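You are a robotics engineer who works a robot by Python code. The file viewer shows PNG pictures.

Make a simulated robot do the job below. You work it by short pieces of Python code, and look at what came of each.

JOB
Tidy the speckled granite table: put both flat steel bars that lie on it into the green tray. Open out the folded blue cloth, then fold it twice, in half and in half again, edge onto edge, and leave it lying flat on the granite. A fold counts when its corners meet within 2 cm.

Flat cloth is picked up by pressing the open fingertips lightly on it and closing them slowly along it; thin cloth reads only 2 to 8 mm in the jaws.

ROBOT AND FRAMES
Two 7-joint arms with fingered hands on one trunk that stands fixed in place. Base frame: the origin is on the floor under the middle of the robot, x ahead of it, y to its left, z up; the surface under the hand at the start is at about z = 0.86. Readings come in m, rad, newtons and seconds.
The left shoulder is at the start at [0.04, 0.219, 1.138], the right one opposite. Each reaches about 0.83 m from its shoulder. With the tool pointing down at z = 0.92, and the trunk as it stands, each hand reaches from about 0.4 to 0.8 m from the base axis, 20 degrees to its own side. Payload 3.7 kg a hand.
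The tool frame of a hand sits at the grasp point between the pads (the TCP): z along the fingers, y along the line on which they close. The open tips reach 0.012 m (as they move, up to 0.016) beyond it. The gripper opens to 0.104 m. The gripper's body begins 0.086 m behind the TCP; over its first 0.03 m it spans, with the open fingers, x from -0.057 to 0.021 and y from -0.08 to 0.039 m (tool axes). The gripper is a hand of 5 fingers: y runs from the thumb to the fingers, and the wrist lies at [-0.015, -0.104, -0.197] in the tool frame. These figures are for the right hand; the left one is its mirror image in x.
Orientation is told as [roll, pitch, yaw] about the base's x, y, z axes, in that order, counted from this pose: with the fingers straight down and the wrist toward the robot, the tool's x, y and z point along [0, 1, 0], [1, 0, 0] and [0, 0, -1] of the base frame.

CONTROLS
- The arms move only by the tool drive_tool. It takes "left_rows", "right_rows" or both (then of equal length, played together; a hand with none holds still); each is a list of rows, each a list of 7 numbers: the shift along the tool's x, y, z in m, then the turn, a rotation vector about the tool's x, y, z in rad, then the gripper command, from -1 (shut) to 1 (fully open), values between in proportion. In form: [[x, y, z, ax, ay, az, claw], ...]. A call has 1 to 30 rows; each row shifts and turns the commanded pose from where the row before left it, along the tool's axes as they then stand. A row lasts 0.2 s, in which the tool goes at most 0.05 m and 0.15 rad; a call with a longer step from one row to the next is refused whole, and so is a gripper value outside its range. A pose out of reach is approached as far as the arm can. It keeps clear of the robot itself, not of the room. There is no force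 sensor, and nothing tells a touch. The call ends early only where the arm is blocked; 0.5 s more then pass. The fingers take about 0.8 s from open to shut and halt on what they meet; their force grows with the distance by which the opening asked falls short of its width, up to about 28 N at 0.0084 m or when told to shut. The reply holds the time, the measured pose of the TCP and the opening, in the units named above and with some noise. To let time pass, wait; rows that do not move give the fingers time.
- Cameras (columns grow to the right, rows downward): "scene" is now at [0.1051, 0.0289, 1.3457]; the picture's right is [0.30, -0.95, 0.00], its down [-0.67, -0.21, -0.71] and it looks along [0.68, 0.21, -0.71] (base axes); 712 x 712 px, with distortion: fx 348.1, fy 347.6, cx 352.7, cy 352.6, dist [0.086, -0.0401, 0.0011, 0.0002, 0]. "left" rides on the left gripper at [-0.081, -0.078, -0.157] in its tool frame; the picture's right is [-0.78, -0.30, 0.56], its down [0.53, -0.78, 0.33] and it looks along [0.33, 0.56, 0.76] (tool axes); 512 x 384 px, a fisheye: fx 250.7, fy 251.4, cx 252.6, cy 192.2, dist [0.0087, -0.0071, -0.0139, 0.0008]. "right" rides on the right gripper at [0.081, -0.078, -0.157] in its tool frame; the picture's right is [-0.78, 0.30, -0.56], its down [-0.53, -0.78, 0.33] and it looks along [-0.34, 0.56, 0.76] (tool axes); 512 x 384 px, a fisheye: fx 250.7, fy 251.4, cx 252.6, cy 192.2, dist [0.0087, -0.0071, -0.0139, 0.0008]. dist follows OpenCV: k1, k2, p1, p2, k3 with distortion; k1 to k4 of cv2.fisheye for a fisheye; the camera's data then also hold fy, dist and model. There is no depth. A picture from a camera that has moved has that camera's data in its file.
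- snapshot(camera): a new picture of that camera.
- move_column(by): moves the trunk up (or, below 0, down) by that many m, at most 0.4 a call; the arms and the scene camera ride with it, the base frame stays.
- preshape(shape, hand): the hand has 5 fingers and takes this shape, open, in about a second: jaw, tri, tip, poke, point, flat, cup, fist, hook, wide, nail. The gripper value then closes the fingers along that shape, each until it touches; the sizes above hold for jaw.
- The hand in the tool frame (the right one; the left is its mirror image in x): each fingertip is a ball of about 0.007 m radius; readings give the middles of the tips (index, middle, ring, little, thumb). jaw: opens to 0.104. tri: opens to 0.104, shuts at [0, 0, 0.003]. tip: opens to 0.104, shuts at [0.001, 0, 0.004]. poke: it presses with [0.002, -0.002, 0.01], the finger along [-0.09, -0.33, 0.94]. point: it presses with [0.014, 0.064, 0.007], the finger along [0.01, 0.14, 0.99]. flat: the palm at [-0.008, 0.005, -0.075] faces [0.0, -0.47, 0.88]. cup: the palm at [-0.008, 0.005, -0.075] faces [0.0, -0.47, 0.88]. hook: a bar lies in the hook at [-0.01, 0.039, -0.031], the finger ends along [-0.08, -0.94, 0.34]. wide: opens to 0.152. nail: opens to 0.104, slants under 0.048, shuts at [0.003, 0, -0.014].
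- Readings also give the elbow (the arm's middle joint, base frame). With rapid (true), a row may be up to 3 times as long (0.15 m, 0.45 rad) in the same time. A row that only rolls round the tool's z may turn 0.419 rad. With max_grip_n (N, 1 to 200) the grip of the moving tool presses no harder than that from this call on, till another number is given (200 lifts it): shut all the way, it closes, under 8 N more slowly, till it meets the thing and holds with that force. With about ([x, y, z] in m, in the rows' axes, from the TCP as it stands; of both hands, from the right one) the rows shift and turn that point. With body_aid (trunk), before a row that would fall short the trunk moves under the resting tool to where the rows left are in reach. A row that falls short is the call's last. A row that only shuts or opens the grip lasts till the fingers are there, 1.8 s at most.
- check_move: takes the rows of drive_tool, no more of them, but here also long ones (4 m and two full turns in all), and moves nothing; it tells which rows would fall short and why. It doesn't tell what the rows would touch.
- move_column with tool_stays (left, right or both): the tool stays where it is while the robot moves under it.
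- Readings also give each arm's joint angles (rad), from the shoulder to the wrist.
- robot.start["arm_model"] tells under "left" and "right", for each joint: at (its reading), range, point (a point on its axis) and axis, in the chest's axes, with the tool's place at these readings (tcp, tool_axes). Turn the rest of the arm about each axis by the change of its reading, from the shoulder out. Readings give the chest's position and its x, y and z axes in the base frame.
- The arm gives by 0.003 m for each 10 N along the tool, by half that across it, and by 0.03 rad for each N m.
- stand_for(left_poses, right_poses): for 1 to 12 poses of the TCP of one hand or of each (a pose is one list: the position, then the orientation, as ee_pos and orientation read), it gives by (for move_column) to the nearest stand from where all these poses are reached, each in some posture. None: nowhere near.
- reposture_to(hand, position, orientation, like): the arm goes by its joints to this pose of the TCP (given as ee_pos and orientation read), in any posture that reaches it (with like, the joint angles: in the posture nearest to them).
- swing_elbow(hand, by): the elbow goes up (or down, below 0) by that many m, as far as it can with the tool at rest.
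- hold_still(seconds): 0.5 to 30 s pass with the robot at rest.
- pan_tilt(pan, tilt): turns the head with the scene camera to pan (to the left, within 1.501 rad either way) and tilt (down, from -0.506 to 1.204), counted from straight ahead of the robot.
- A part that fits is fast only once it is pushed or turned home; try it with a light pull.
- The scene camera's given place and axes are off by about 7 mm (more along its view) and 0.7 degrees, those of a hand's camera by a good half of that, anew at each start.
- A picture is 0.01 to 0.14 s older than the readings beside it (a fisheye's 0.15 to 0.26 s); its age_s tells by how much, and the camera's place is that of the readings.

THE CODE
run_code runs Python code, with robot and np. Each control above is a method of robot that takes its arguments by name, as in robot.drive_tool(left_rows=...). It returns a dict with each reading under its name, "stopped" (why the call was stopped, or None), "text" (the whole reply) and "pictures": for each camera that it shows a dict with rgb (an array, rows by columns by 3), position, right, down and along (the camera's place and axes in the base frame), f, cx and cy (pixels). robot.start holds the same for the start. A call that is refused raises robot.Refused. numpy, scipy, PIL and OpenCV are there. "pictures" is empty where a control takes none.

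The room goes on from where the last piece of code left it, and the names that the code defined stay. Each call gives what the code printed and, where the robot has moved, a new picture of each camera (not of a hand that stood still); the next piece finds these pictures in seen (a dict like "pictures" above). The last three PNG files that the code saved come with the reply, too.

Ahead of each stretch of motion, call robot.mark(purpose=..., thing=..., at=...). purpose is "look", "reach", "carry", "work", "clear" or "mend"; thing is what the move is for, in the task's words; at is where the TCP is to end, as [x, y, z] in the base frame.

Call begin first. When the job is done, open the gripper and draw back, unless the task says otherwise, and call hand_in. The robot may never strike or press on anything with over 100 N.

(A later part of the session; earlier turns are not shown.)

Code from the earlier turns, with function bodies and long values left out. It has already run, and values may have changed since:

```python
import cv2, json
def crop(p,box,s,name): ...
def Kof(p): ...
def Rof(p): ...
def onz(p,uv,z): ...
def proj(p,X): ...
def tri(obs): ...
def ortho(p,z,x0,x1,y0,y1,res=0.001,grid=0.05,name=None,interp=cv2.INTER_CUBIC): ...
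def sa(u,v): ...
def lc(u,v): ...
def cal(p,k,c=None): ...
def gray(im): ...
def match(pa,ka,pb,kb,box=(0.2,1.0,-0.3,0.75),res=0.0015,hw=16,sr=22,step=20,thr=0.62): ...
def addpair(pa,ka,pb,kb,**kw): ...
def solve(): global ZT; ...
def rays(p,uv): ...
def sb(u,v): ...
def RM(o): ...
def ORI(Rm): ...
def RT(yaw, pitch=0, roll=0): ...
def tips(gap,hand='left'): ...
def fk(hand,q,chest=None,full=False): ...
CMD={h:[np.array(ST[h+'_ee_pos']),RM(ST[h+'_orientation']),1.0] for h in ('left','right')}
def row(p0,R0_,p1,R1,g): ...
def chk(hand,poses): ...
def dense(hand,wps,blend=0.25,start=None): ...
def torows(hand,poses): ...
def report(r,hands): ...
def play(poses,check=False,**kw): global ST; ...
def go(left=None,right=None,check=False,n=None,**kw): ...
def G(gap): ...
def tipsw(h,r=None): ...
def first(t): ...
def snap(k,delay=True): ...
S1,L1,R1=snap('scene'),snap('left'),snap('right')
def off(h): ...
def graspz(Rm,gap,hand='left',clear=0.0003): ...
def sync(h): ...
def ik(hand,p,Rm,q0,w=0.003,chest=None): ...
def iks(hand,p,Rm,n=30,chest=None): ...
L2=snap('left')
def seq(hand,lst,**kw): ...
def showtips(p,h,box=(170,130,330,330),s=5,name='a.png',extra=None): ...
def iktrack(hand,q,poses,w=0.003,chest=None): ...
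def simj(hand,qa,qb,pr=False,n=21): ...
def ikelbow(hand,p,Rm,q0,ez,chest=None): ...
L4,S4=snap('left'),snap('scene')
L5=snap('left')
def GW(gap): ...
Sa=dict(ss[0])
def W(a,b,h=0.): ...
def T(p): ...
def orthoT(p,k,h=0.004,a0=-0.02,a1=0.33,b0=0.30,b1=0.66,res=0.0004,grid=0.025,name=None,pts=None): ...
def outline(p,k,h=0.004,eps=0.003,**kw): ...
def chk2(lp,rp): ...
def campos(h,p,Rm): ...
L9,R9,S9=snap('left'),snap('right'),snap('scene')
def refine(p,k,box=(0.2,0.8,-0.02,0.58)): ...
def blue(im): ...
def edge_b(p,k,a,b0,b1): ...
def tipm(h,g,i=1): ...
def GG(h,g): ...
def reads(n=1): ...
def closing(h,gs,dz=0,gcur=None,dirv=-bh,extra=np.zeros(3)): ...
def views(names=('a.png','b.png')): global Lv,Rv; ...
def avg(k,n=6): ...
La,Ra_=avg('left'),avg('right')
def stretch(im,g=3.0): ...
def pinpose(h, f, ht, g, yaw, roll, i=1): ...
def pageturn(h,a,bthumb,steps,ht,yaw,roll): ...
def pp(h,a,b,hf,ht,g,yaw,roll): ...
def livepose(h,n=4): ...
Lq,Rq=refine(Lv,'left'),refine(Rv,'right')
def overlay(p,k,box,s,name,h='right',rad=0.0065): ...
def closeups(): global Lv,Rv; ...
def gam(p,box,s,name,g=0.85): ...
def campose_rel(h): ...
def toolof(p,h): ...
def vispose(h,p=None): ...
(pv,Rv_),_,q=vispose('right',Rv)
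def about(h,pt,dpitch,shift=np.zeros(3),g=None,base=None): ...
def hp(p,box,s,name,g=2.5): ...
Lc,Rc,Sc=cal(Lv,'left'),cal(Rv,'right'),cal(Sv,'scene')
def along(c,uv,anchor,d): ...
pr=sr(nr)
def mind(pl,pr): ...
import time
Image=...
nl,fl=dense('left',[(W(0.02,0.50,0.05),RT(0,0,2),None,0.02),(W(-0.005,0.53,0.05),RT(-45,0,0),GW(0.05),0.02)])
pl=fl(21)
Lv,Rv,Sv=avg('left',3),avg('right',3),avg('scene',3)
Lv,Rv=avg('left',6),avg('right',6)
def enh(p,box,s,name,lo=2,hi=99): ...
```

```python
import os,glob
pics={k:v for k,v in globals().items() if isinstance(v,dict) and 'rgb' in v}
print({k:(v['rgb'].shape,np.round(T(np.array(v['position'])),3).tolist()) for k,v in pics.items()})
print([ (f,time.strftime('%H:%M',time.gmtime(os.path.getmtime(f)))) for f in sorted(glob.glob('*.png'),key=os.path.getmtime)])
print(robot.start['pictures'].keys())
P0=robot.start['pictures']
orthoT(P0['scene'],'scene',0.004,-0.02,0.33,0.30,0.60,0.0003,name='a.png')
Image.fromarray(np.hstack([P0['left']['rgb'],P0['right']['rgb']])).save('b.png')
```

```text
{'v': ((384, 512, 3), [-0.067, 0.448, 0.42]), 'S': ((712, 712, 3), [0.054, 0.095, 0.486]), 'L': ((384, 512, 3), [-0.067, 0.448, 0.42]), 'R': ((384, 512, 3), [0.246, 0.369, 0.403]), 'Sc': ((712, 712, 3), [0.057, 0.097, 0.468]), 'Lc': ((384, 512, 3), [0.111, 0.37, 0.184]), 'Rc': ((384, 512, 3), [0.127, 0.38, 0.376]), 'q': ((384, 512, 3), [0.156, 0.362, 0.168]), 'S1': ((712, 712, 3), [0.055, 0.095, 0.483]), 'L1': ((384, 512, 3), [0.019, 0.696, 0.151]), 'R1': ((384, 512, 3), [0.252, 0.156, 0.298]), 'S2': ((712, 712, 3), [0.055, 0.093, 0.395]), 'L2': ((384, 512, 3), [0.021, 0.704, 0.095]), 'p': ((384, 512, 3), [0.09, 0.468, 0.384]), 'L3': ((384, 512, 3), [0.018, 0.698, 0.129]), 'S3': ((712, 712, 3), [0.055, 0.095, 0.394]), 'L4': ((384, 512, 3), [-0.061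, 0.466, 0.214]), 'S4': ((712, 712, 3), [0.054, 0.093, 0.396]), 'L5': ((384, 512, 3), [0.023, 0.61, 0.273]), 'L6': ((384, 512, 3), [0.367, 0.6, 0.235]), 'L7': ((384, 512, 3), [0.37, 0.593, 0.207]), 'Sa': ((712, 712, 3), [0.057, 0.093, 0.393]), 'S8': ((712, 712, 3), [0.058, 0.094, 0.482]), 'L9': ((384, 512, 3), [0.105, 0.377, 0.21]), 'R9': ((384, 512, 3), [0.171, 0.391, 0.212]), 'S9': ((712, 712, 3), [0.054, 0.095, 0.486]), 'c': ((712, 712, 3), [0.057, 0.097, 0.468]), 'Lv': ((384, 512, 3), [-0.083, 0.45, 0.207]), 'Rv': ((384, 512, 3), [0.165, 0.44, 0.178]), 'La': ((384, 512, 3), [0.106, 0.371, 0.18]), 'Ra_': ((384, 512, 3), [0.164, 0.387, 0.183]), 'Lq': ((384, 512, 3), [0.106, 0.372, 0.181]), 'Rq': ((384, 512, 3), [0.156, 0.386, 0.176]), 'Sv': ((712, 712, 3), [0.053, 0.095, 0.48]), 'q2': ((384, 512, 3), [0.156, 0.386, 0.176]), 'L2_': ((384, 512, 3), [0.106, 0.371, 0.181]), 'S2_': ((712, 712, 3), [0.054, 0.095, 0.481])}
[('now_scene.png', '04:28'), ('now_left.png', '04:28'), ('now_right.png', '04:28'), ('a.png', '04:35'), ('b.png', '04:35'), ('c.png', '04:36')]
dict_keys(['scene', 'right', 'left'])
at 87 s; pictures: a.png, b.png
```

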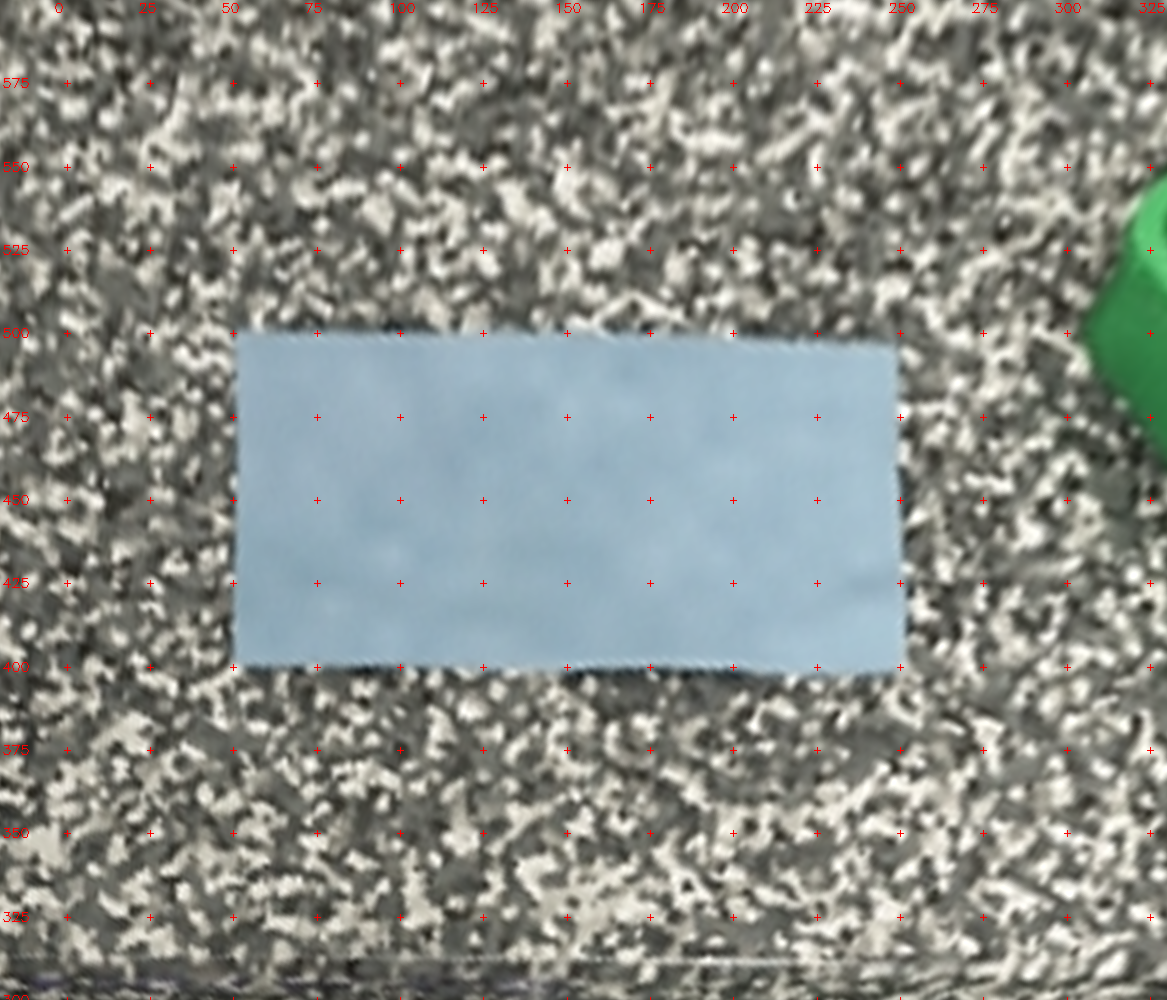

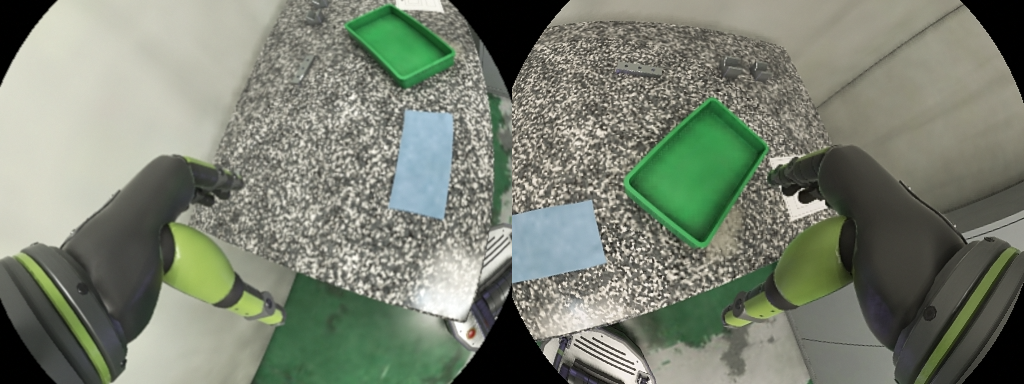

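```python
def bbox(p,m=12):
    im=p['rgb'].astype(int); k=((im[...,2]-im[...,0]>22)&(im[...,2]>im[...,1])&(im[...,1]-im[...,0]>10)).astype(np.uint8)
    k=cv2.morphologyEx(k,cv2.MORPH_OPEN,np.ones((3,3))); n,l,s,_=cv2.connectedComponentsWithStats(k)
    if n<2: return None
    i=1+np.argmax(s[1:,4]); x,y,w,h=s[i,:4]; return (max(x-m,0),max(y-m,0),min(x+w+m,im.shape[1]),min(y+h+m,im.shape[0]))
def zoom(p,name=None,size=1000,box=None):
    b=box or bbox(p); s=size/max(b[2]-b[0],b[3]-b[1])
    im=cv2.resize(p['rgb'][b[1]:b[3],b[0]:b[2]].astype(np.float32),None,fx=s,fy=s,interpolation=cv2.INTER_LANCZOS4)
    bl=cv2.GaussianBlur(im,(0,0),s*1.5); im=np.clip(im+0.7*(im-bl),0,255).astype(np.uint8)
    if name: Image.fromarray(im).save(name)
    return im
for k in pics: print(k,bbox(pics[k]))
zoom(L2,'a.png'); zoom(L1,'b.png'); zoom(L4,'c.png')
```

```text
v (np.int32(377), np.int32(98), np.int32(465), np.int32(231))
S (np.int32(226), np.int32(349), np.int32(382), np.int32(458))
L (np.int32(377), np.int32(98), np.int32(465), np.int32(231))
R (0, np.int32(189), np.int32(105), np.int32(295))
Sc (np.int32(285), np.int32(255), np.int32(351), np.int32(385))
Lc (np.int32(238), 0, np.int32(372), np.int32(188))
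Rc (np.int32(128), np.int32(197), np.int32(266), np.int32(314))
q (np.int32(0), np.int32(78), np.int32(283), np.int32(338))
S1 (np.int32(225), np.int32(349), np.int32(382), np.int32(457))
L1 None
R1 (np.int32(97), np.int32(27), np.int32(239), np.int32(147))
S2 (np.int32(211), np.int32(312), np.int32(384), np.int32(422))
L2 None
p (np.int32(146), np.int32(198), np.int32(263), np.int32(320))
L3 None
S3 (np.int32(211), np.int32(312), np.int32(384), np.int32(422))
L4 (np.int32(321), 0, np.int32(496), np.int32(153))
S4 (np.int32(211), np.int32(312), np.int32(384), np.int32(422))
L5 (np.int32(414), np.int32(63), 512, np.int32(249))
L6 None
L7 None
Sa (np.int32(210), np.int32(311), np.int32(383), np.int32(422))
S8 (np.int32(224), np.int32(348), np.int32(381), np.int32(457))
L9 (np.int32(235), np.int32(97), np.int32(470), np.int32(334))
R9 (np.int32(6), np.int32(120), np.int32(263), np.int32(343))
S9 (np.int32(232), np.int32(350), np.int32(382), np.int32(458))
c (np.int32(285), np.int32(255), np.int32(351), np.int32(385))
Lv (np.int32(203), np.int32(63), np.int32(313), np.int32(161))
Rv (np.int32(22), np.int32(155), np.int32(276), np.int32(329))
La (np.int32(229), np.int32(87), np.int32(485), np.int32(348))
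Ra_ (0, np.int32(114), np.int32(274), np.int32(367))
Lq (np.int32(227), np.int32(90), np.int32(495), np.int32(348))
Rq (0, np.int32(103), np.int32(282), np.int32(367))
Sv (np.int32(263), np.int32(332), np.int32(372), np.int32(418))
q2 (0, np.int32(103), np.int32(282), np.int32(367))
L2_ (np.int32(238), 0, np.int32(372), np.int32(188))
S2_ (np.int32(285), np.int32(255), np.int32(351), np.int32(385))
Traceback (most recent call last):
  File "code79", line 13, in <module>
    zoom(L2,'a.png'); zoom(L1,'b.png'); zoom(L4,'c.png')
    ~~~~^^^^^^^^^^^^
  File "code79", line 7, in zoom
    b=box or bbox(p); s=size/max(b[2]-b[0],b[3]-b[1])
                                 ~^^^
TypeError: 'NoneType' object is not subscriptable
at 87 s; pictures: none, as the robot has not moved
```

```python
zoom(L4,'a.png',1200); zoom(L9,'b.png',1200); zoom(R9,'c.png',1200)
```

```text
at 87 s; pictures: a.png, b.png, c.png
```

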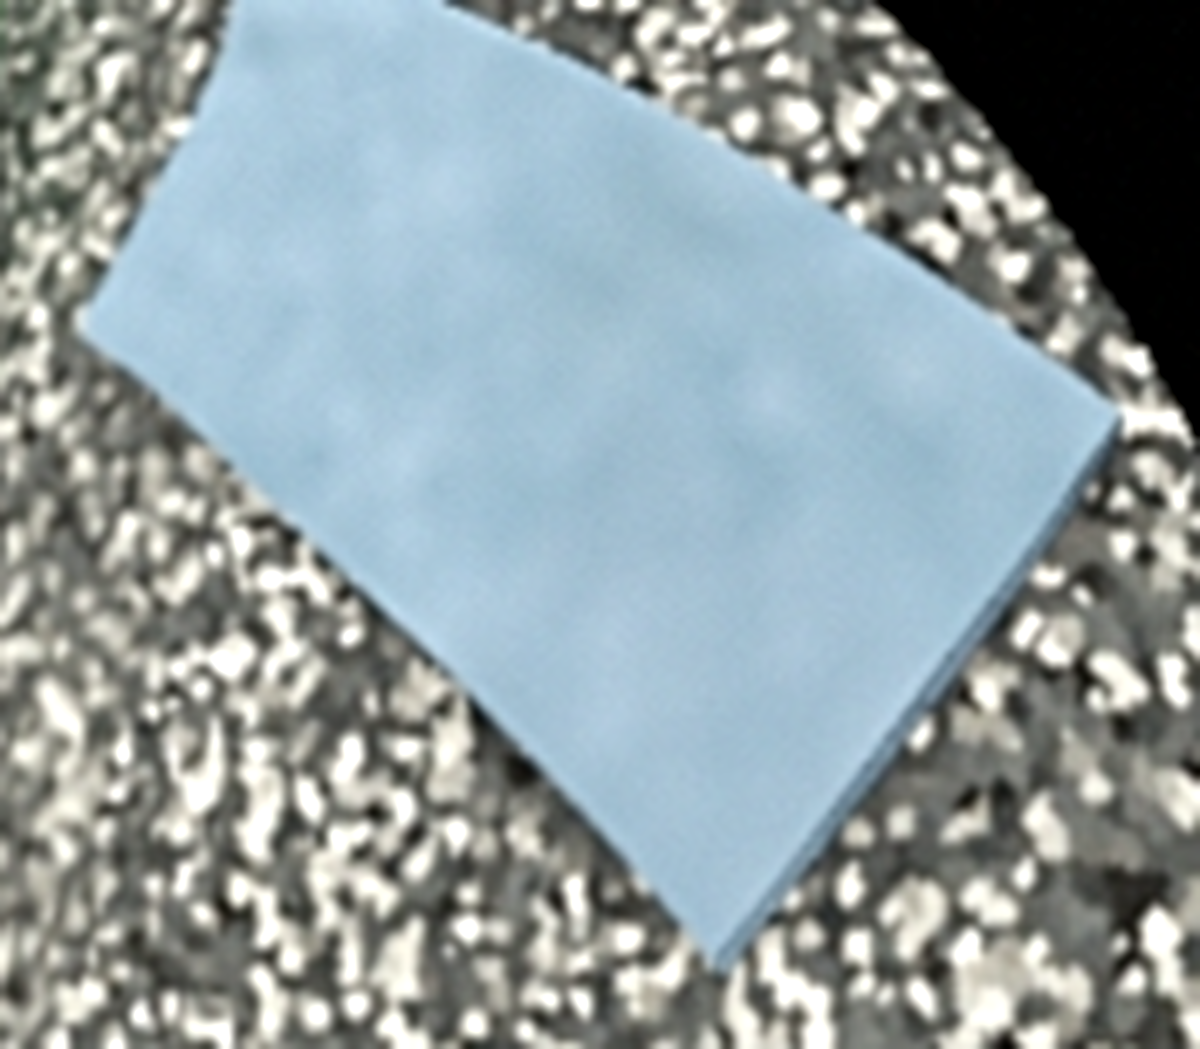

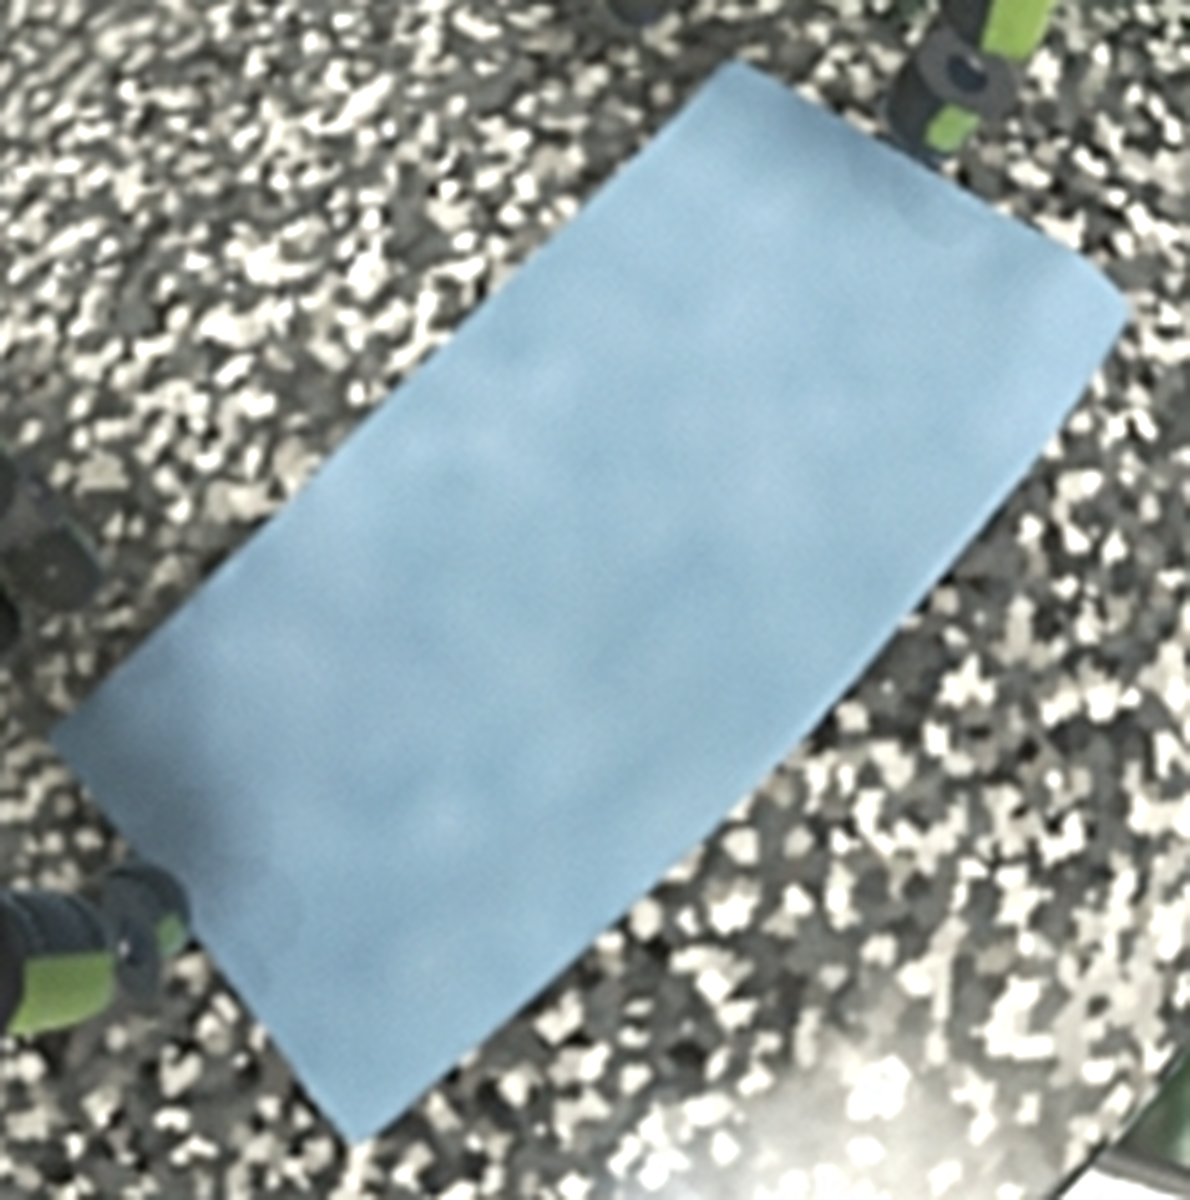

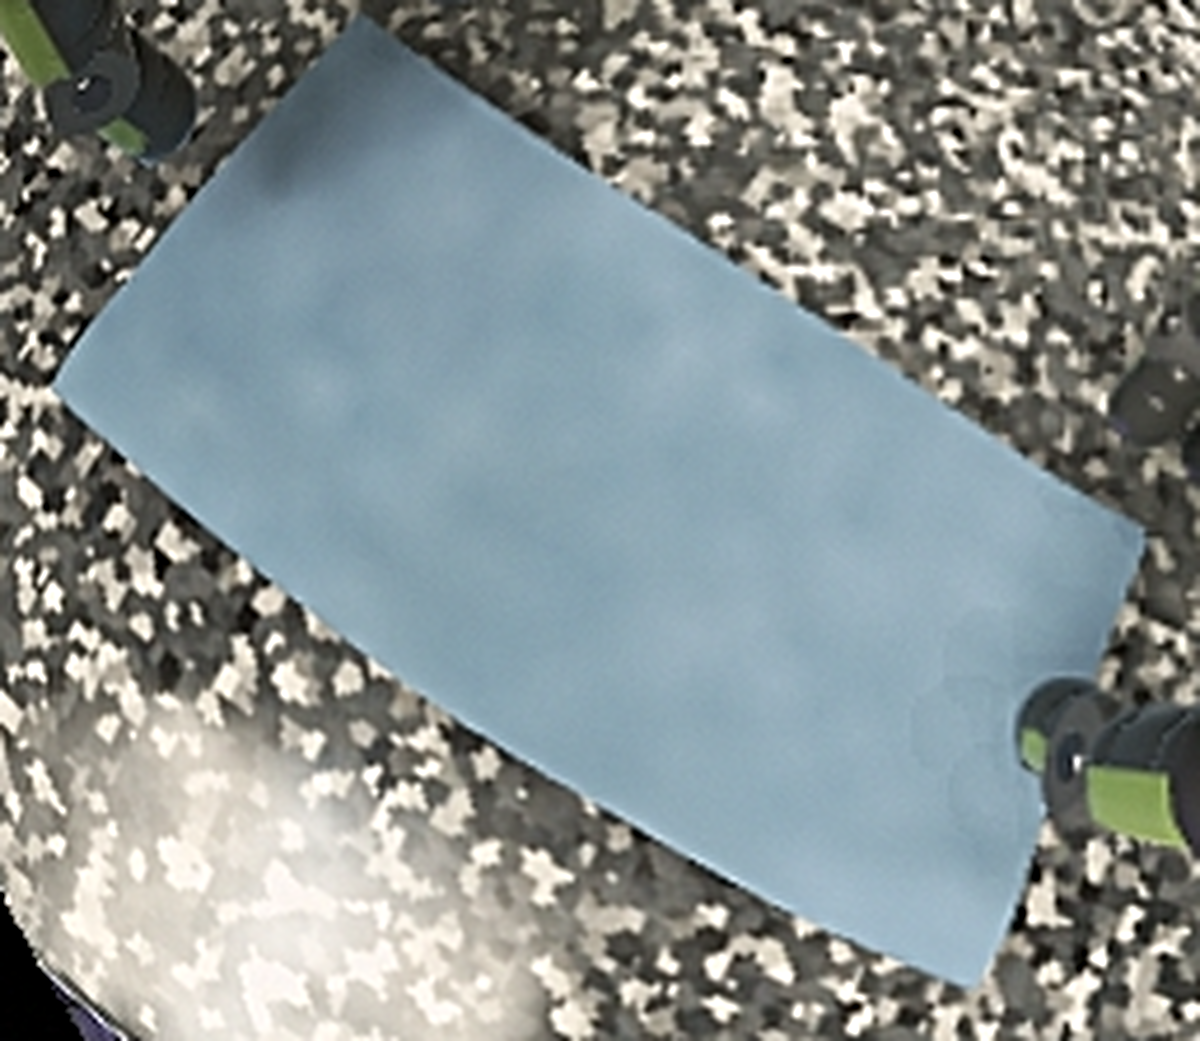

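```python
zoom(Ra_,'a.png',1300); zoom(Rq,'b.png',1300); zoom(q,'c.png',1300)
```

```text
at 87 s; pictures: a.png, b.png, c.png
```

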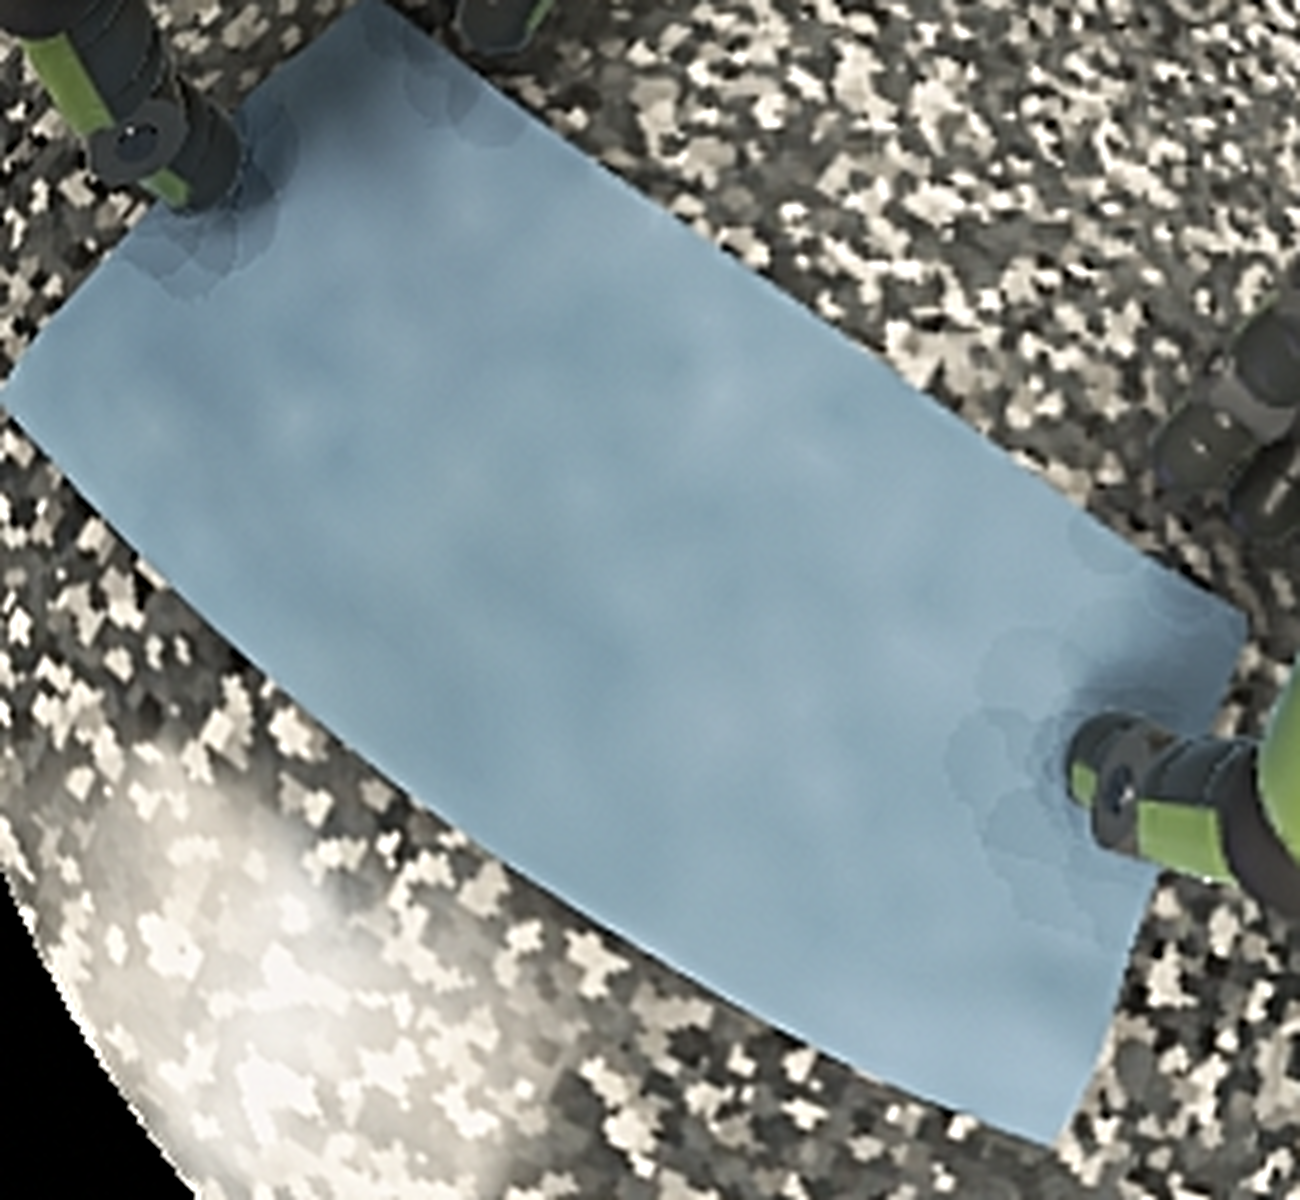

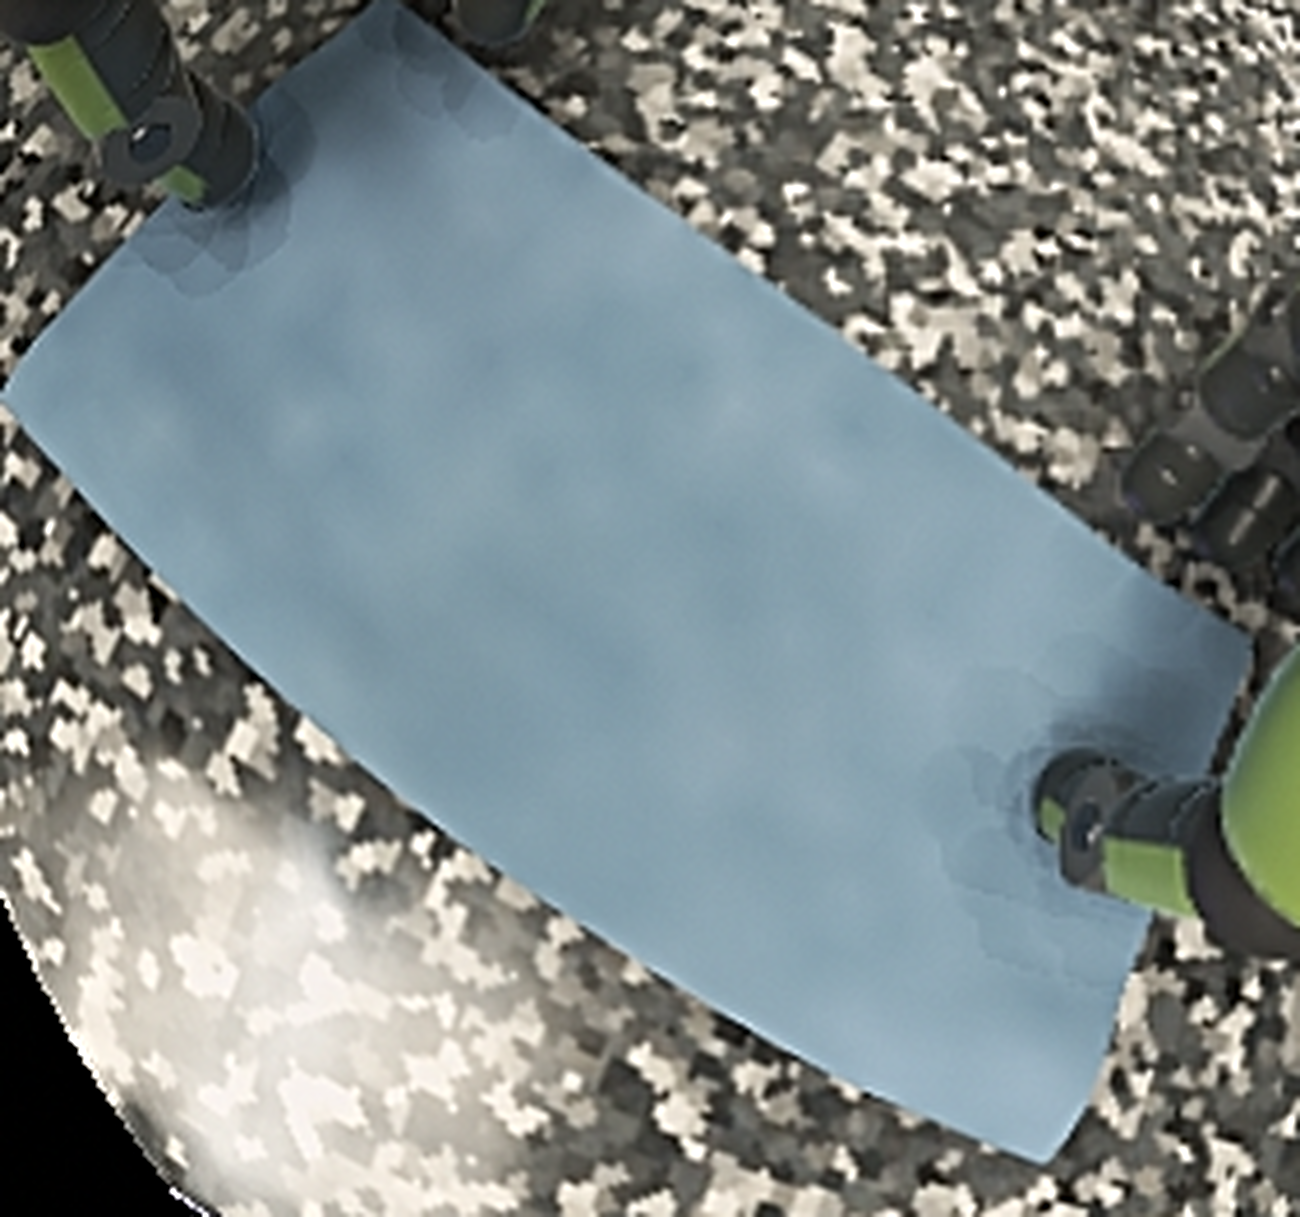

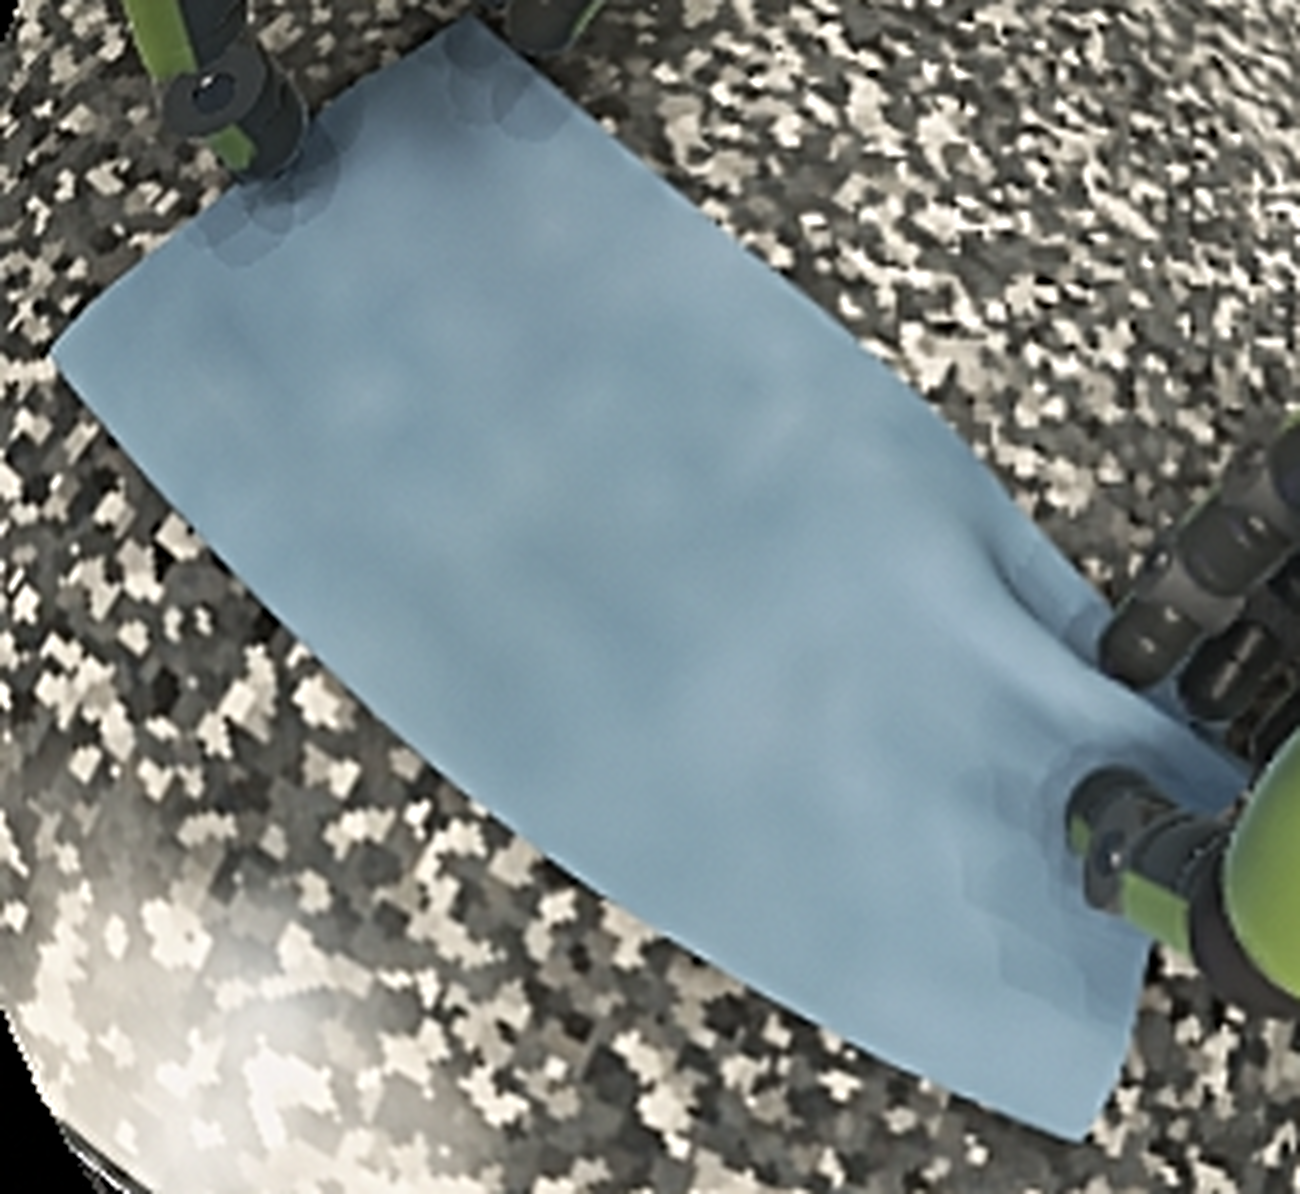

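```python
zoom(Lc,'a.png',1200); zoom(Rc,'b.png',1200); zoom(Sc,'c.png',1200)
```

```text
at 87 s; pictures: a.png, b.png, c.png
```

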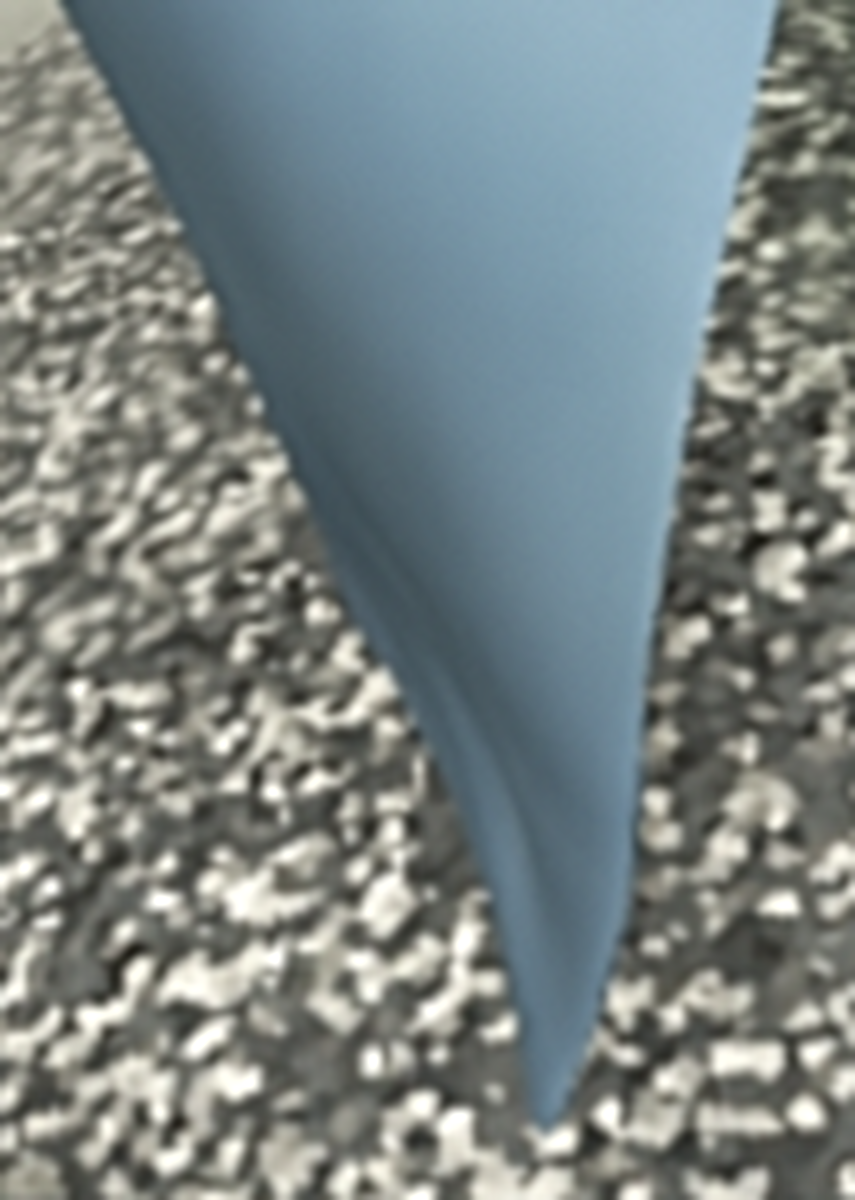

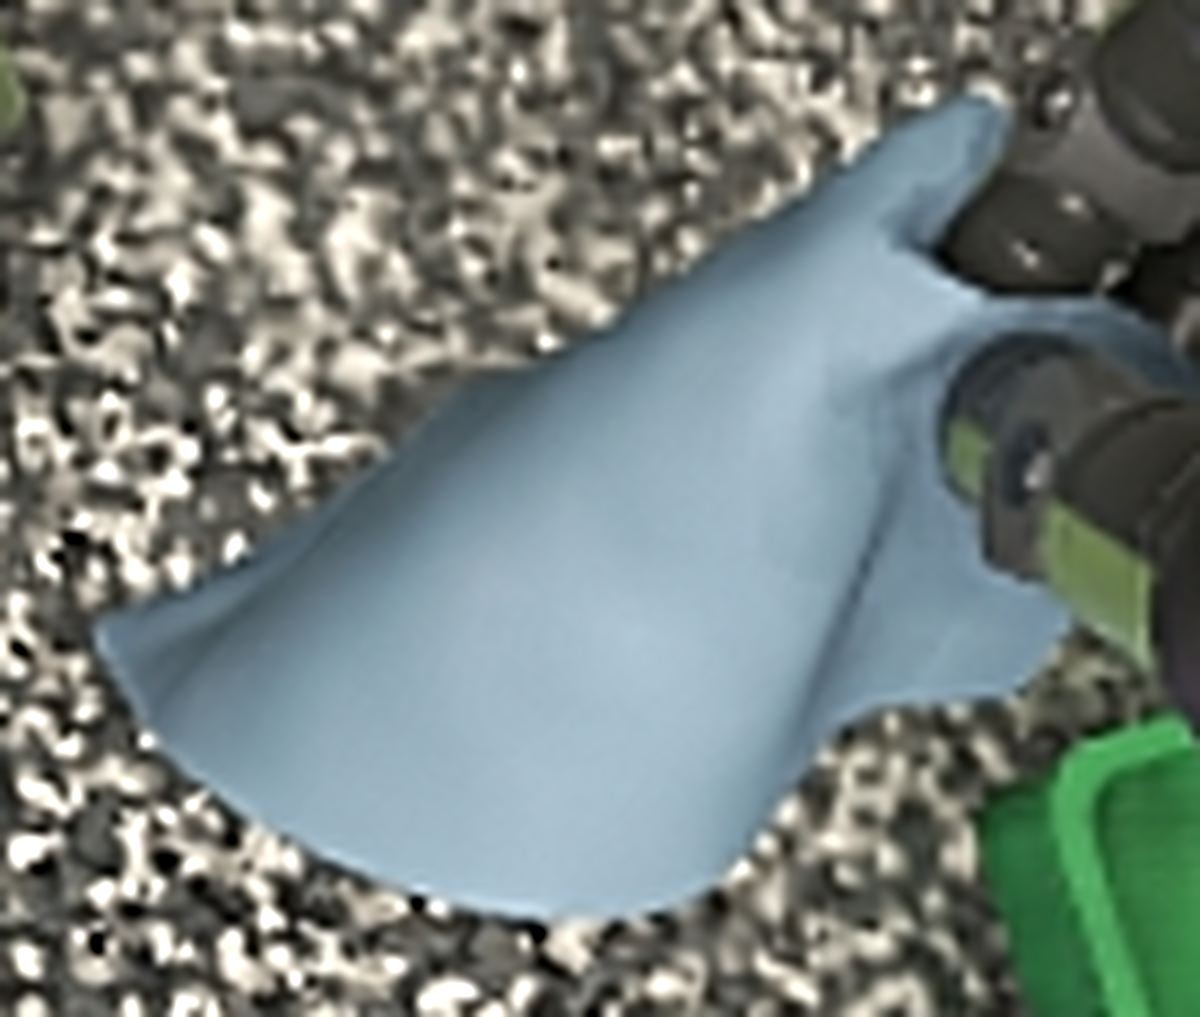

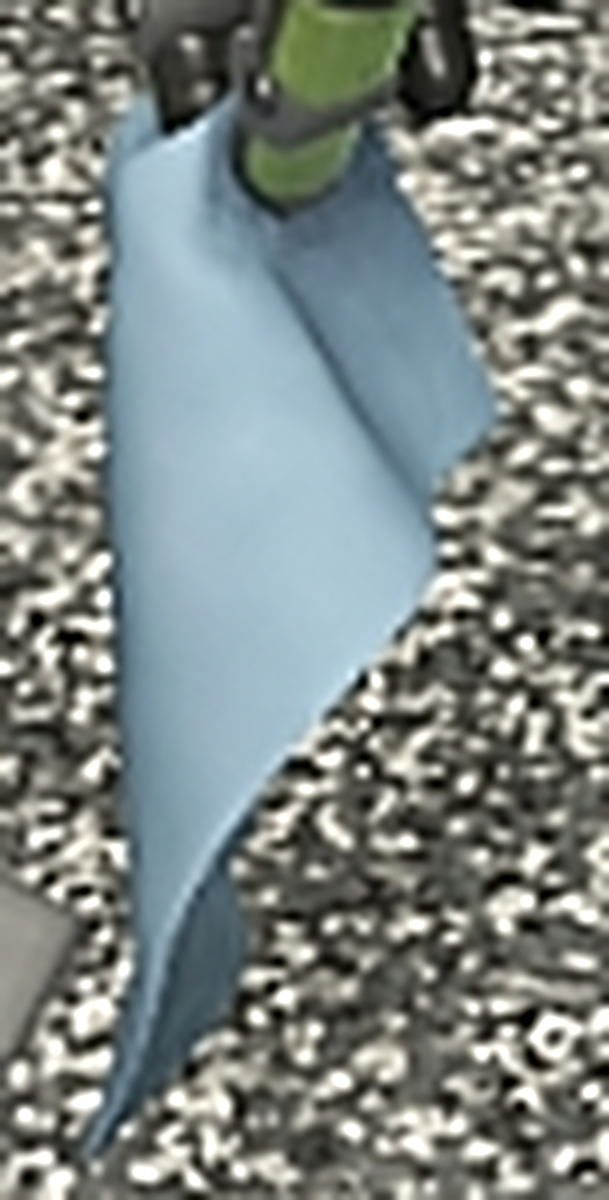

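```python
zoom(R1,'a.png',1200); zoom(Sa,'b.png',1300); zoom(L5,'c.png',1200)
```

```text
at 87 s; pictures: a.png, b.png, c.png
```

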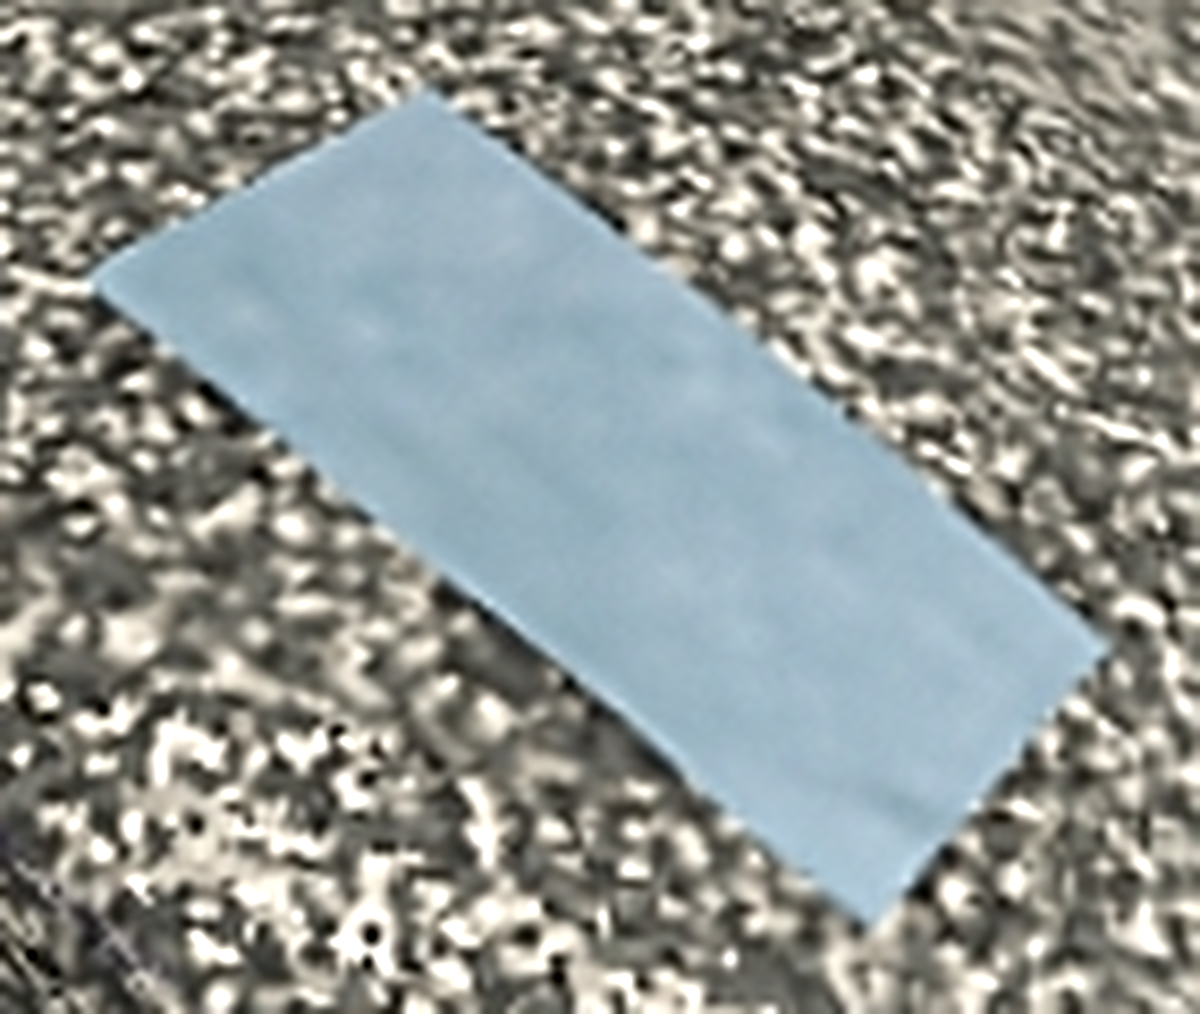

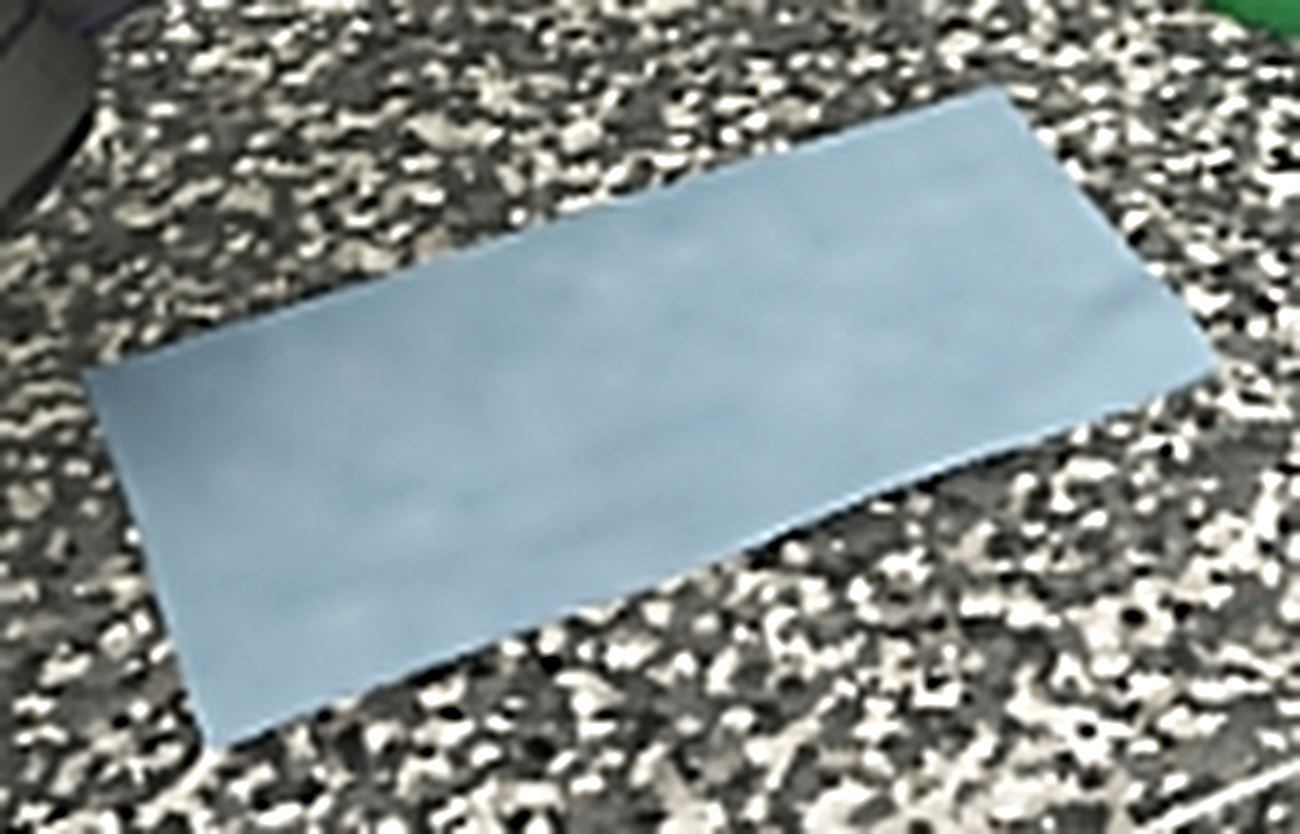

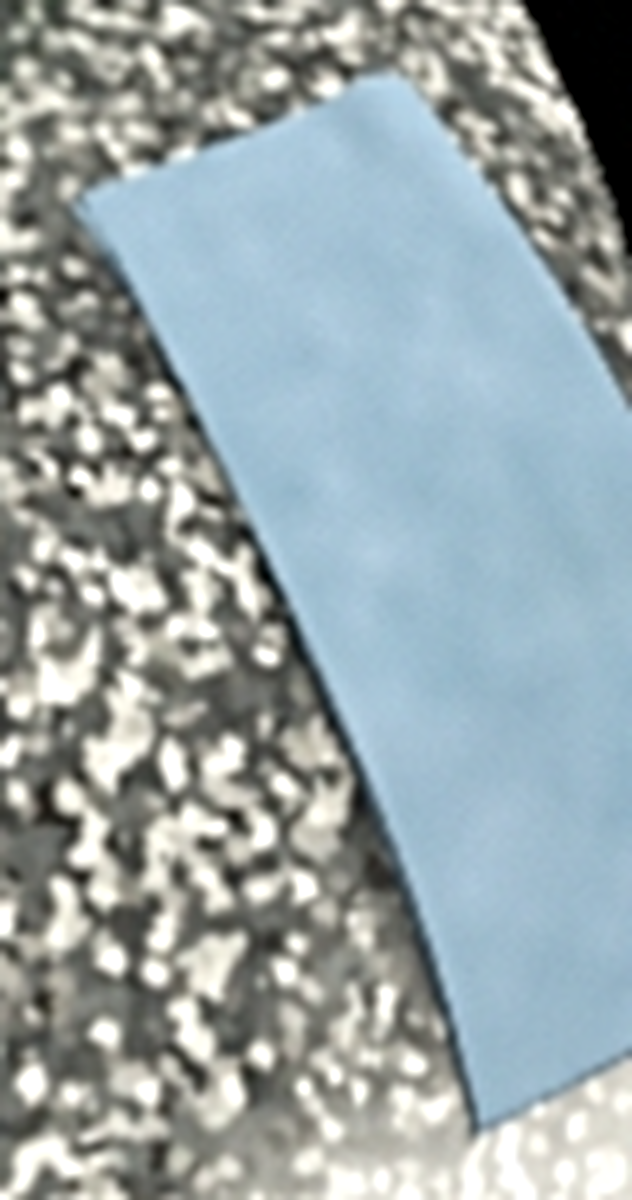

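```python
def look2(n=3):
    global Lv,Rv,Sv
    Lv,Rv,Sv=avg('left',n),avg('right',n),avg('scene',n)
    P=CMD['right'][0]
    ims=[]
    for p,k,w in ((Rv,'right',50),(Lv,'left',32),(Sv,'scene',30)):
        u=proj(cal(p,k),np.array([P]))[0]; H,Wd=p['rgb'].shape[:2]
        x0=int(np.clip(u[0]-w,0,Wd-2*w)); y0=int(np.clip(u[1]-w,0,H-2*w))
        im=zoom(p,None,900,(x0,y0,x0+2*w,y0+2*w)); ims.append(np.clip(255*(im/255.)**0.8,0,255).astype(np.uint8))
    for im,nm in zip(ims,'abc'): Image.fromarray(im).save(nm+'.png')
robot.mark(purpose='work',thing='blue cloth',at=list(map(float,CMD['right'][0])))
r=seq('right',[(None,None,G(0.013))]*2,max_grip_n=3)
print(np.round(T(tipsw('right'))*1000,1))
look2()
```

```text
right pos [0.5405, 0.2034, 0.8815] err mm [1.2 1.  1.5] rot [ 0.002  0.001 -0.004] gap 0.0144 q [1.501, -0.115, -1.674, 1.084, -1.906, 0.808, -2.559] elbow [0.3546, -0.1623, 1.1053]
stopped None clock 88.1 chest [0.0007, 0.0032, 1.1317]
[[231.7 540.2  18.9]
 [249.4 538.9  17.6]
 [265.6 539.8  20.7]
 [282.7 541.4  31.9]
 [239.5 512.1  18.4]]
at 88 s; pictures: scene, right, a.png, b.png, c.png
```

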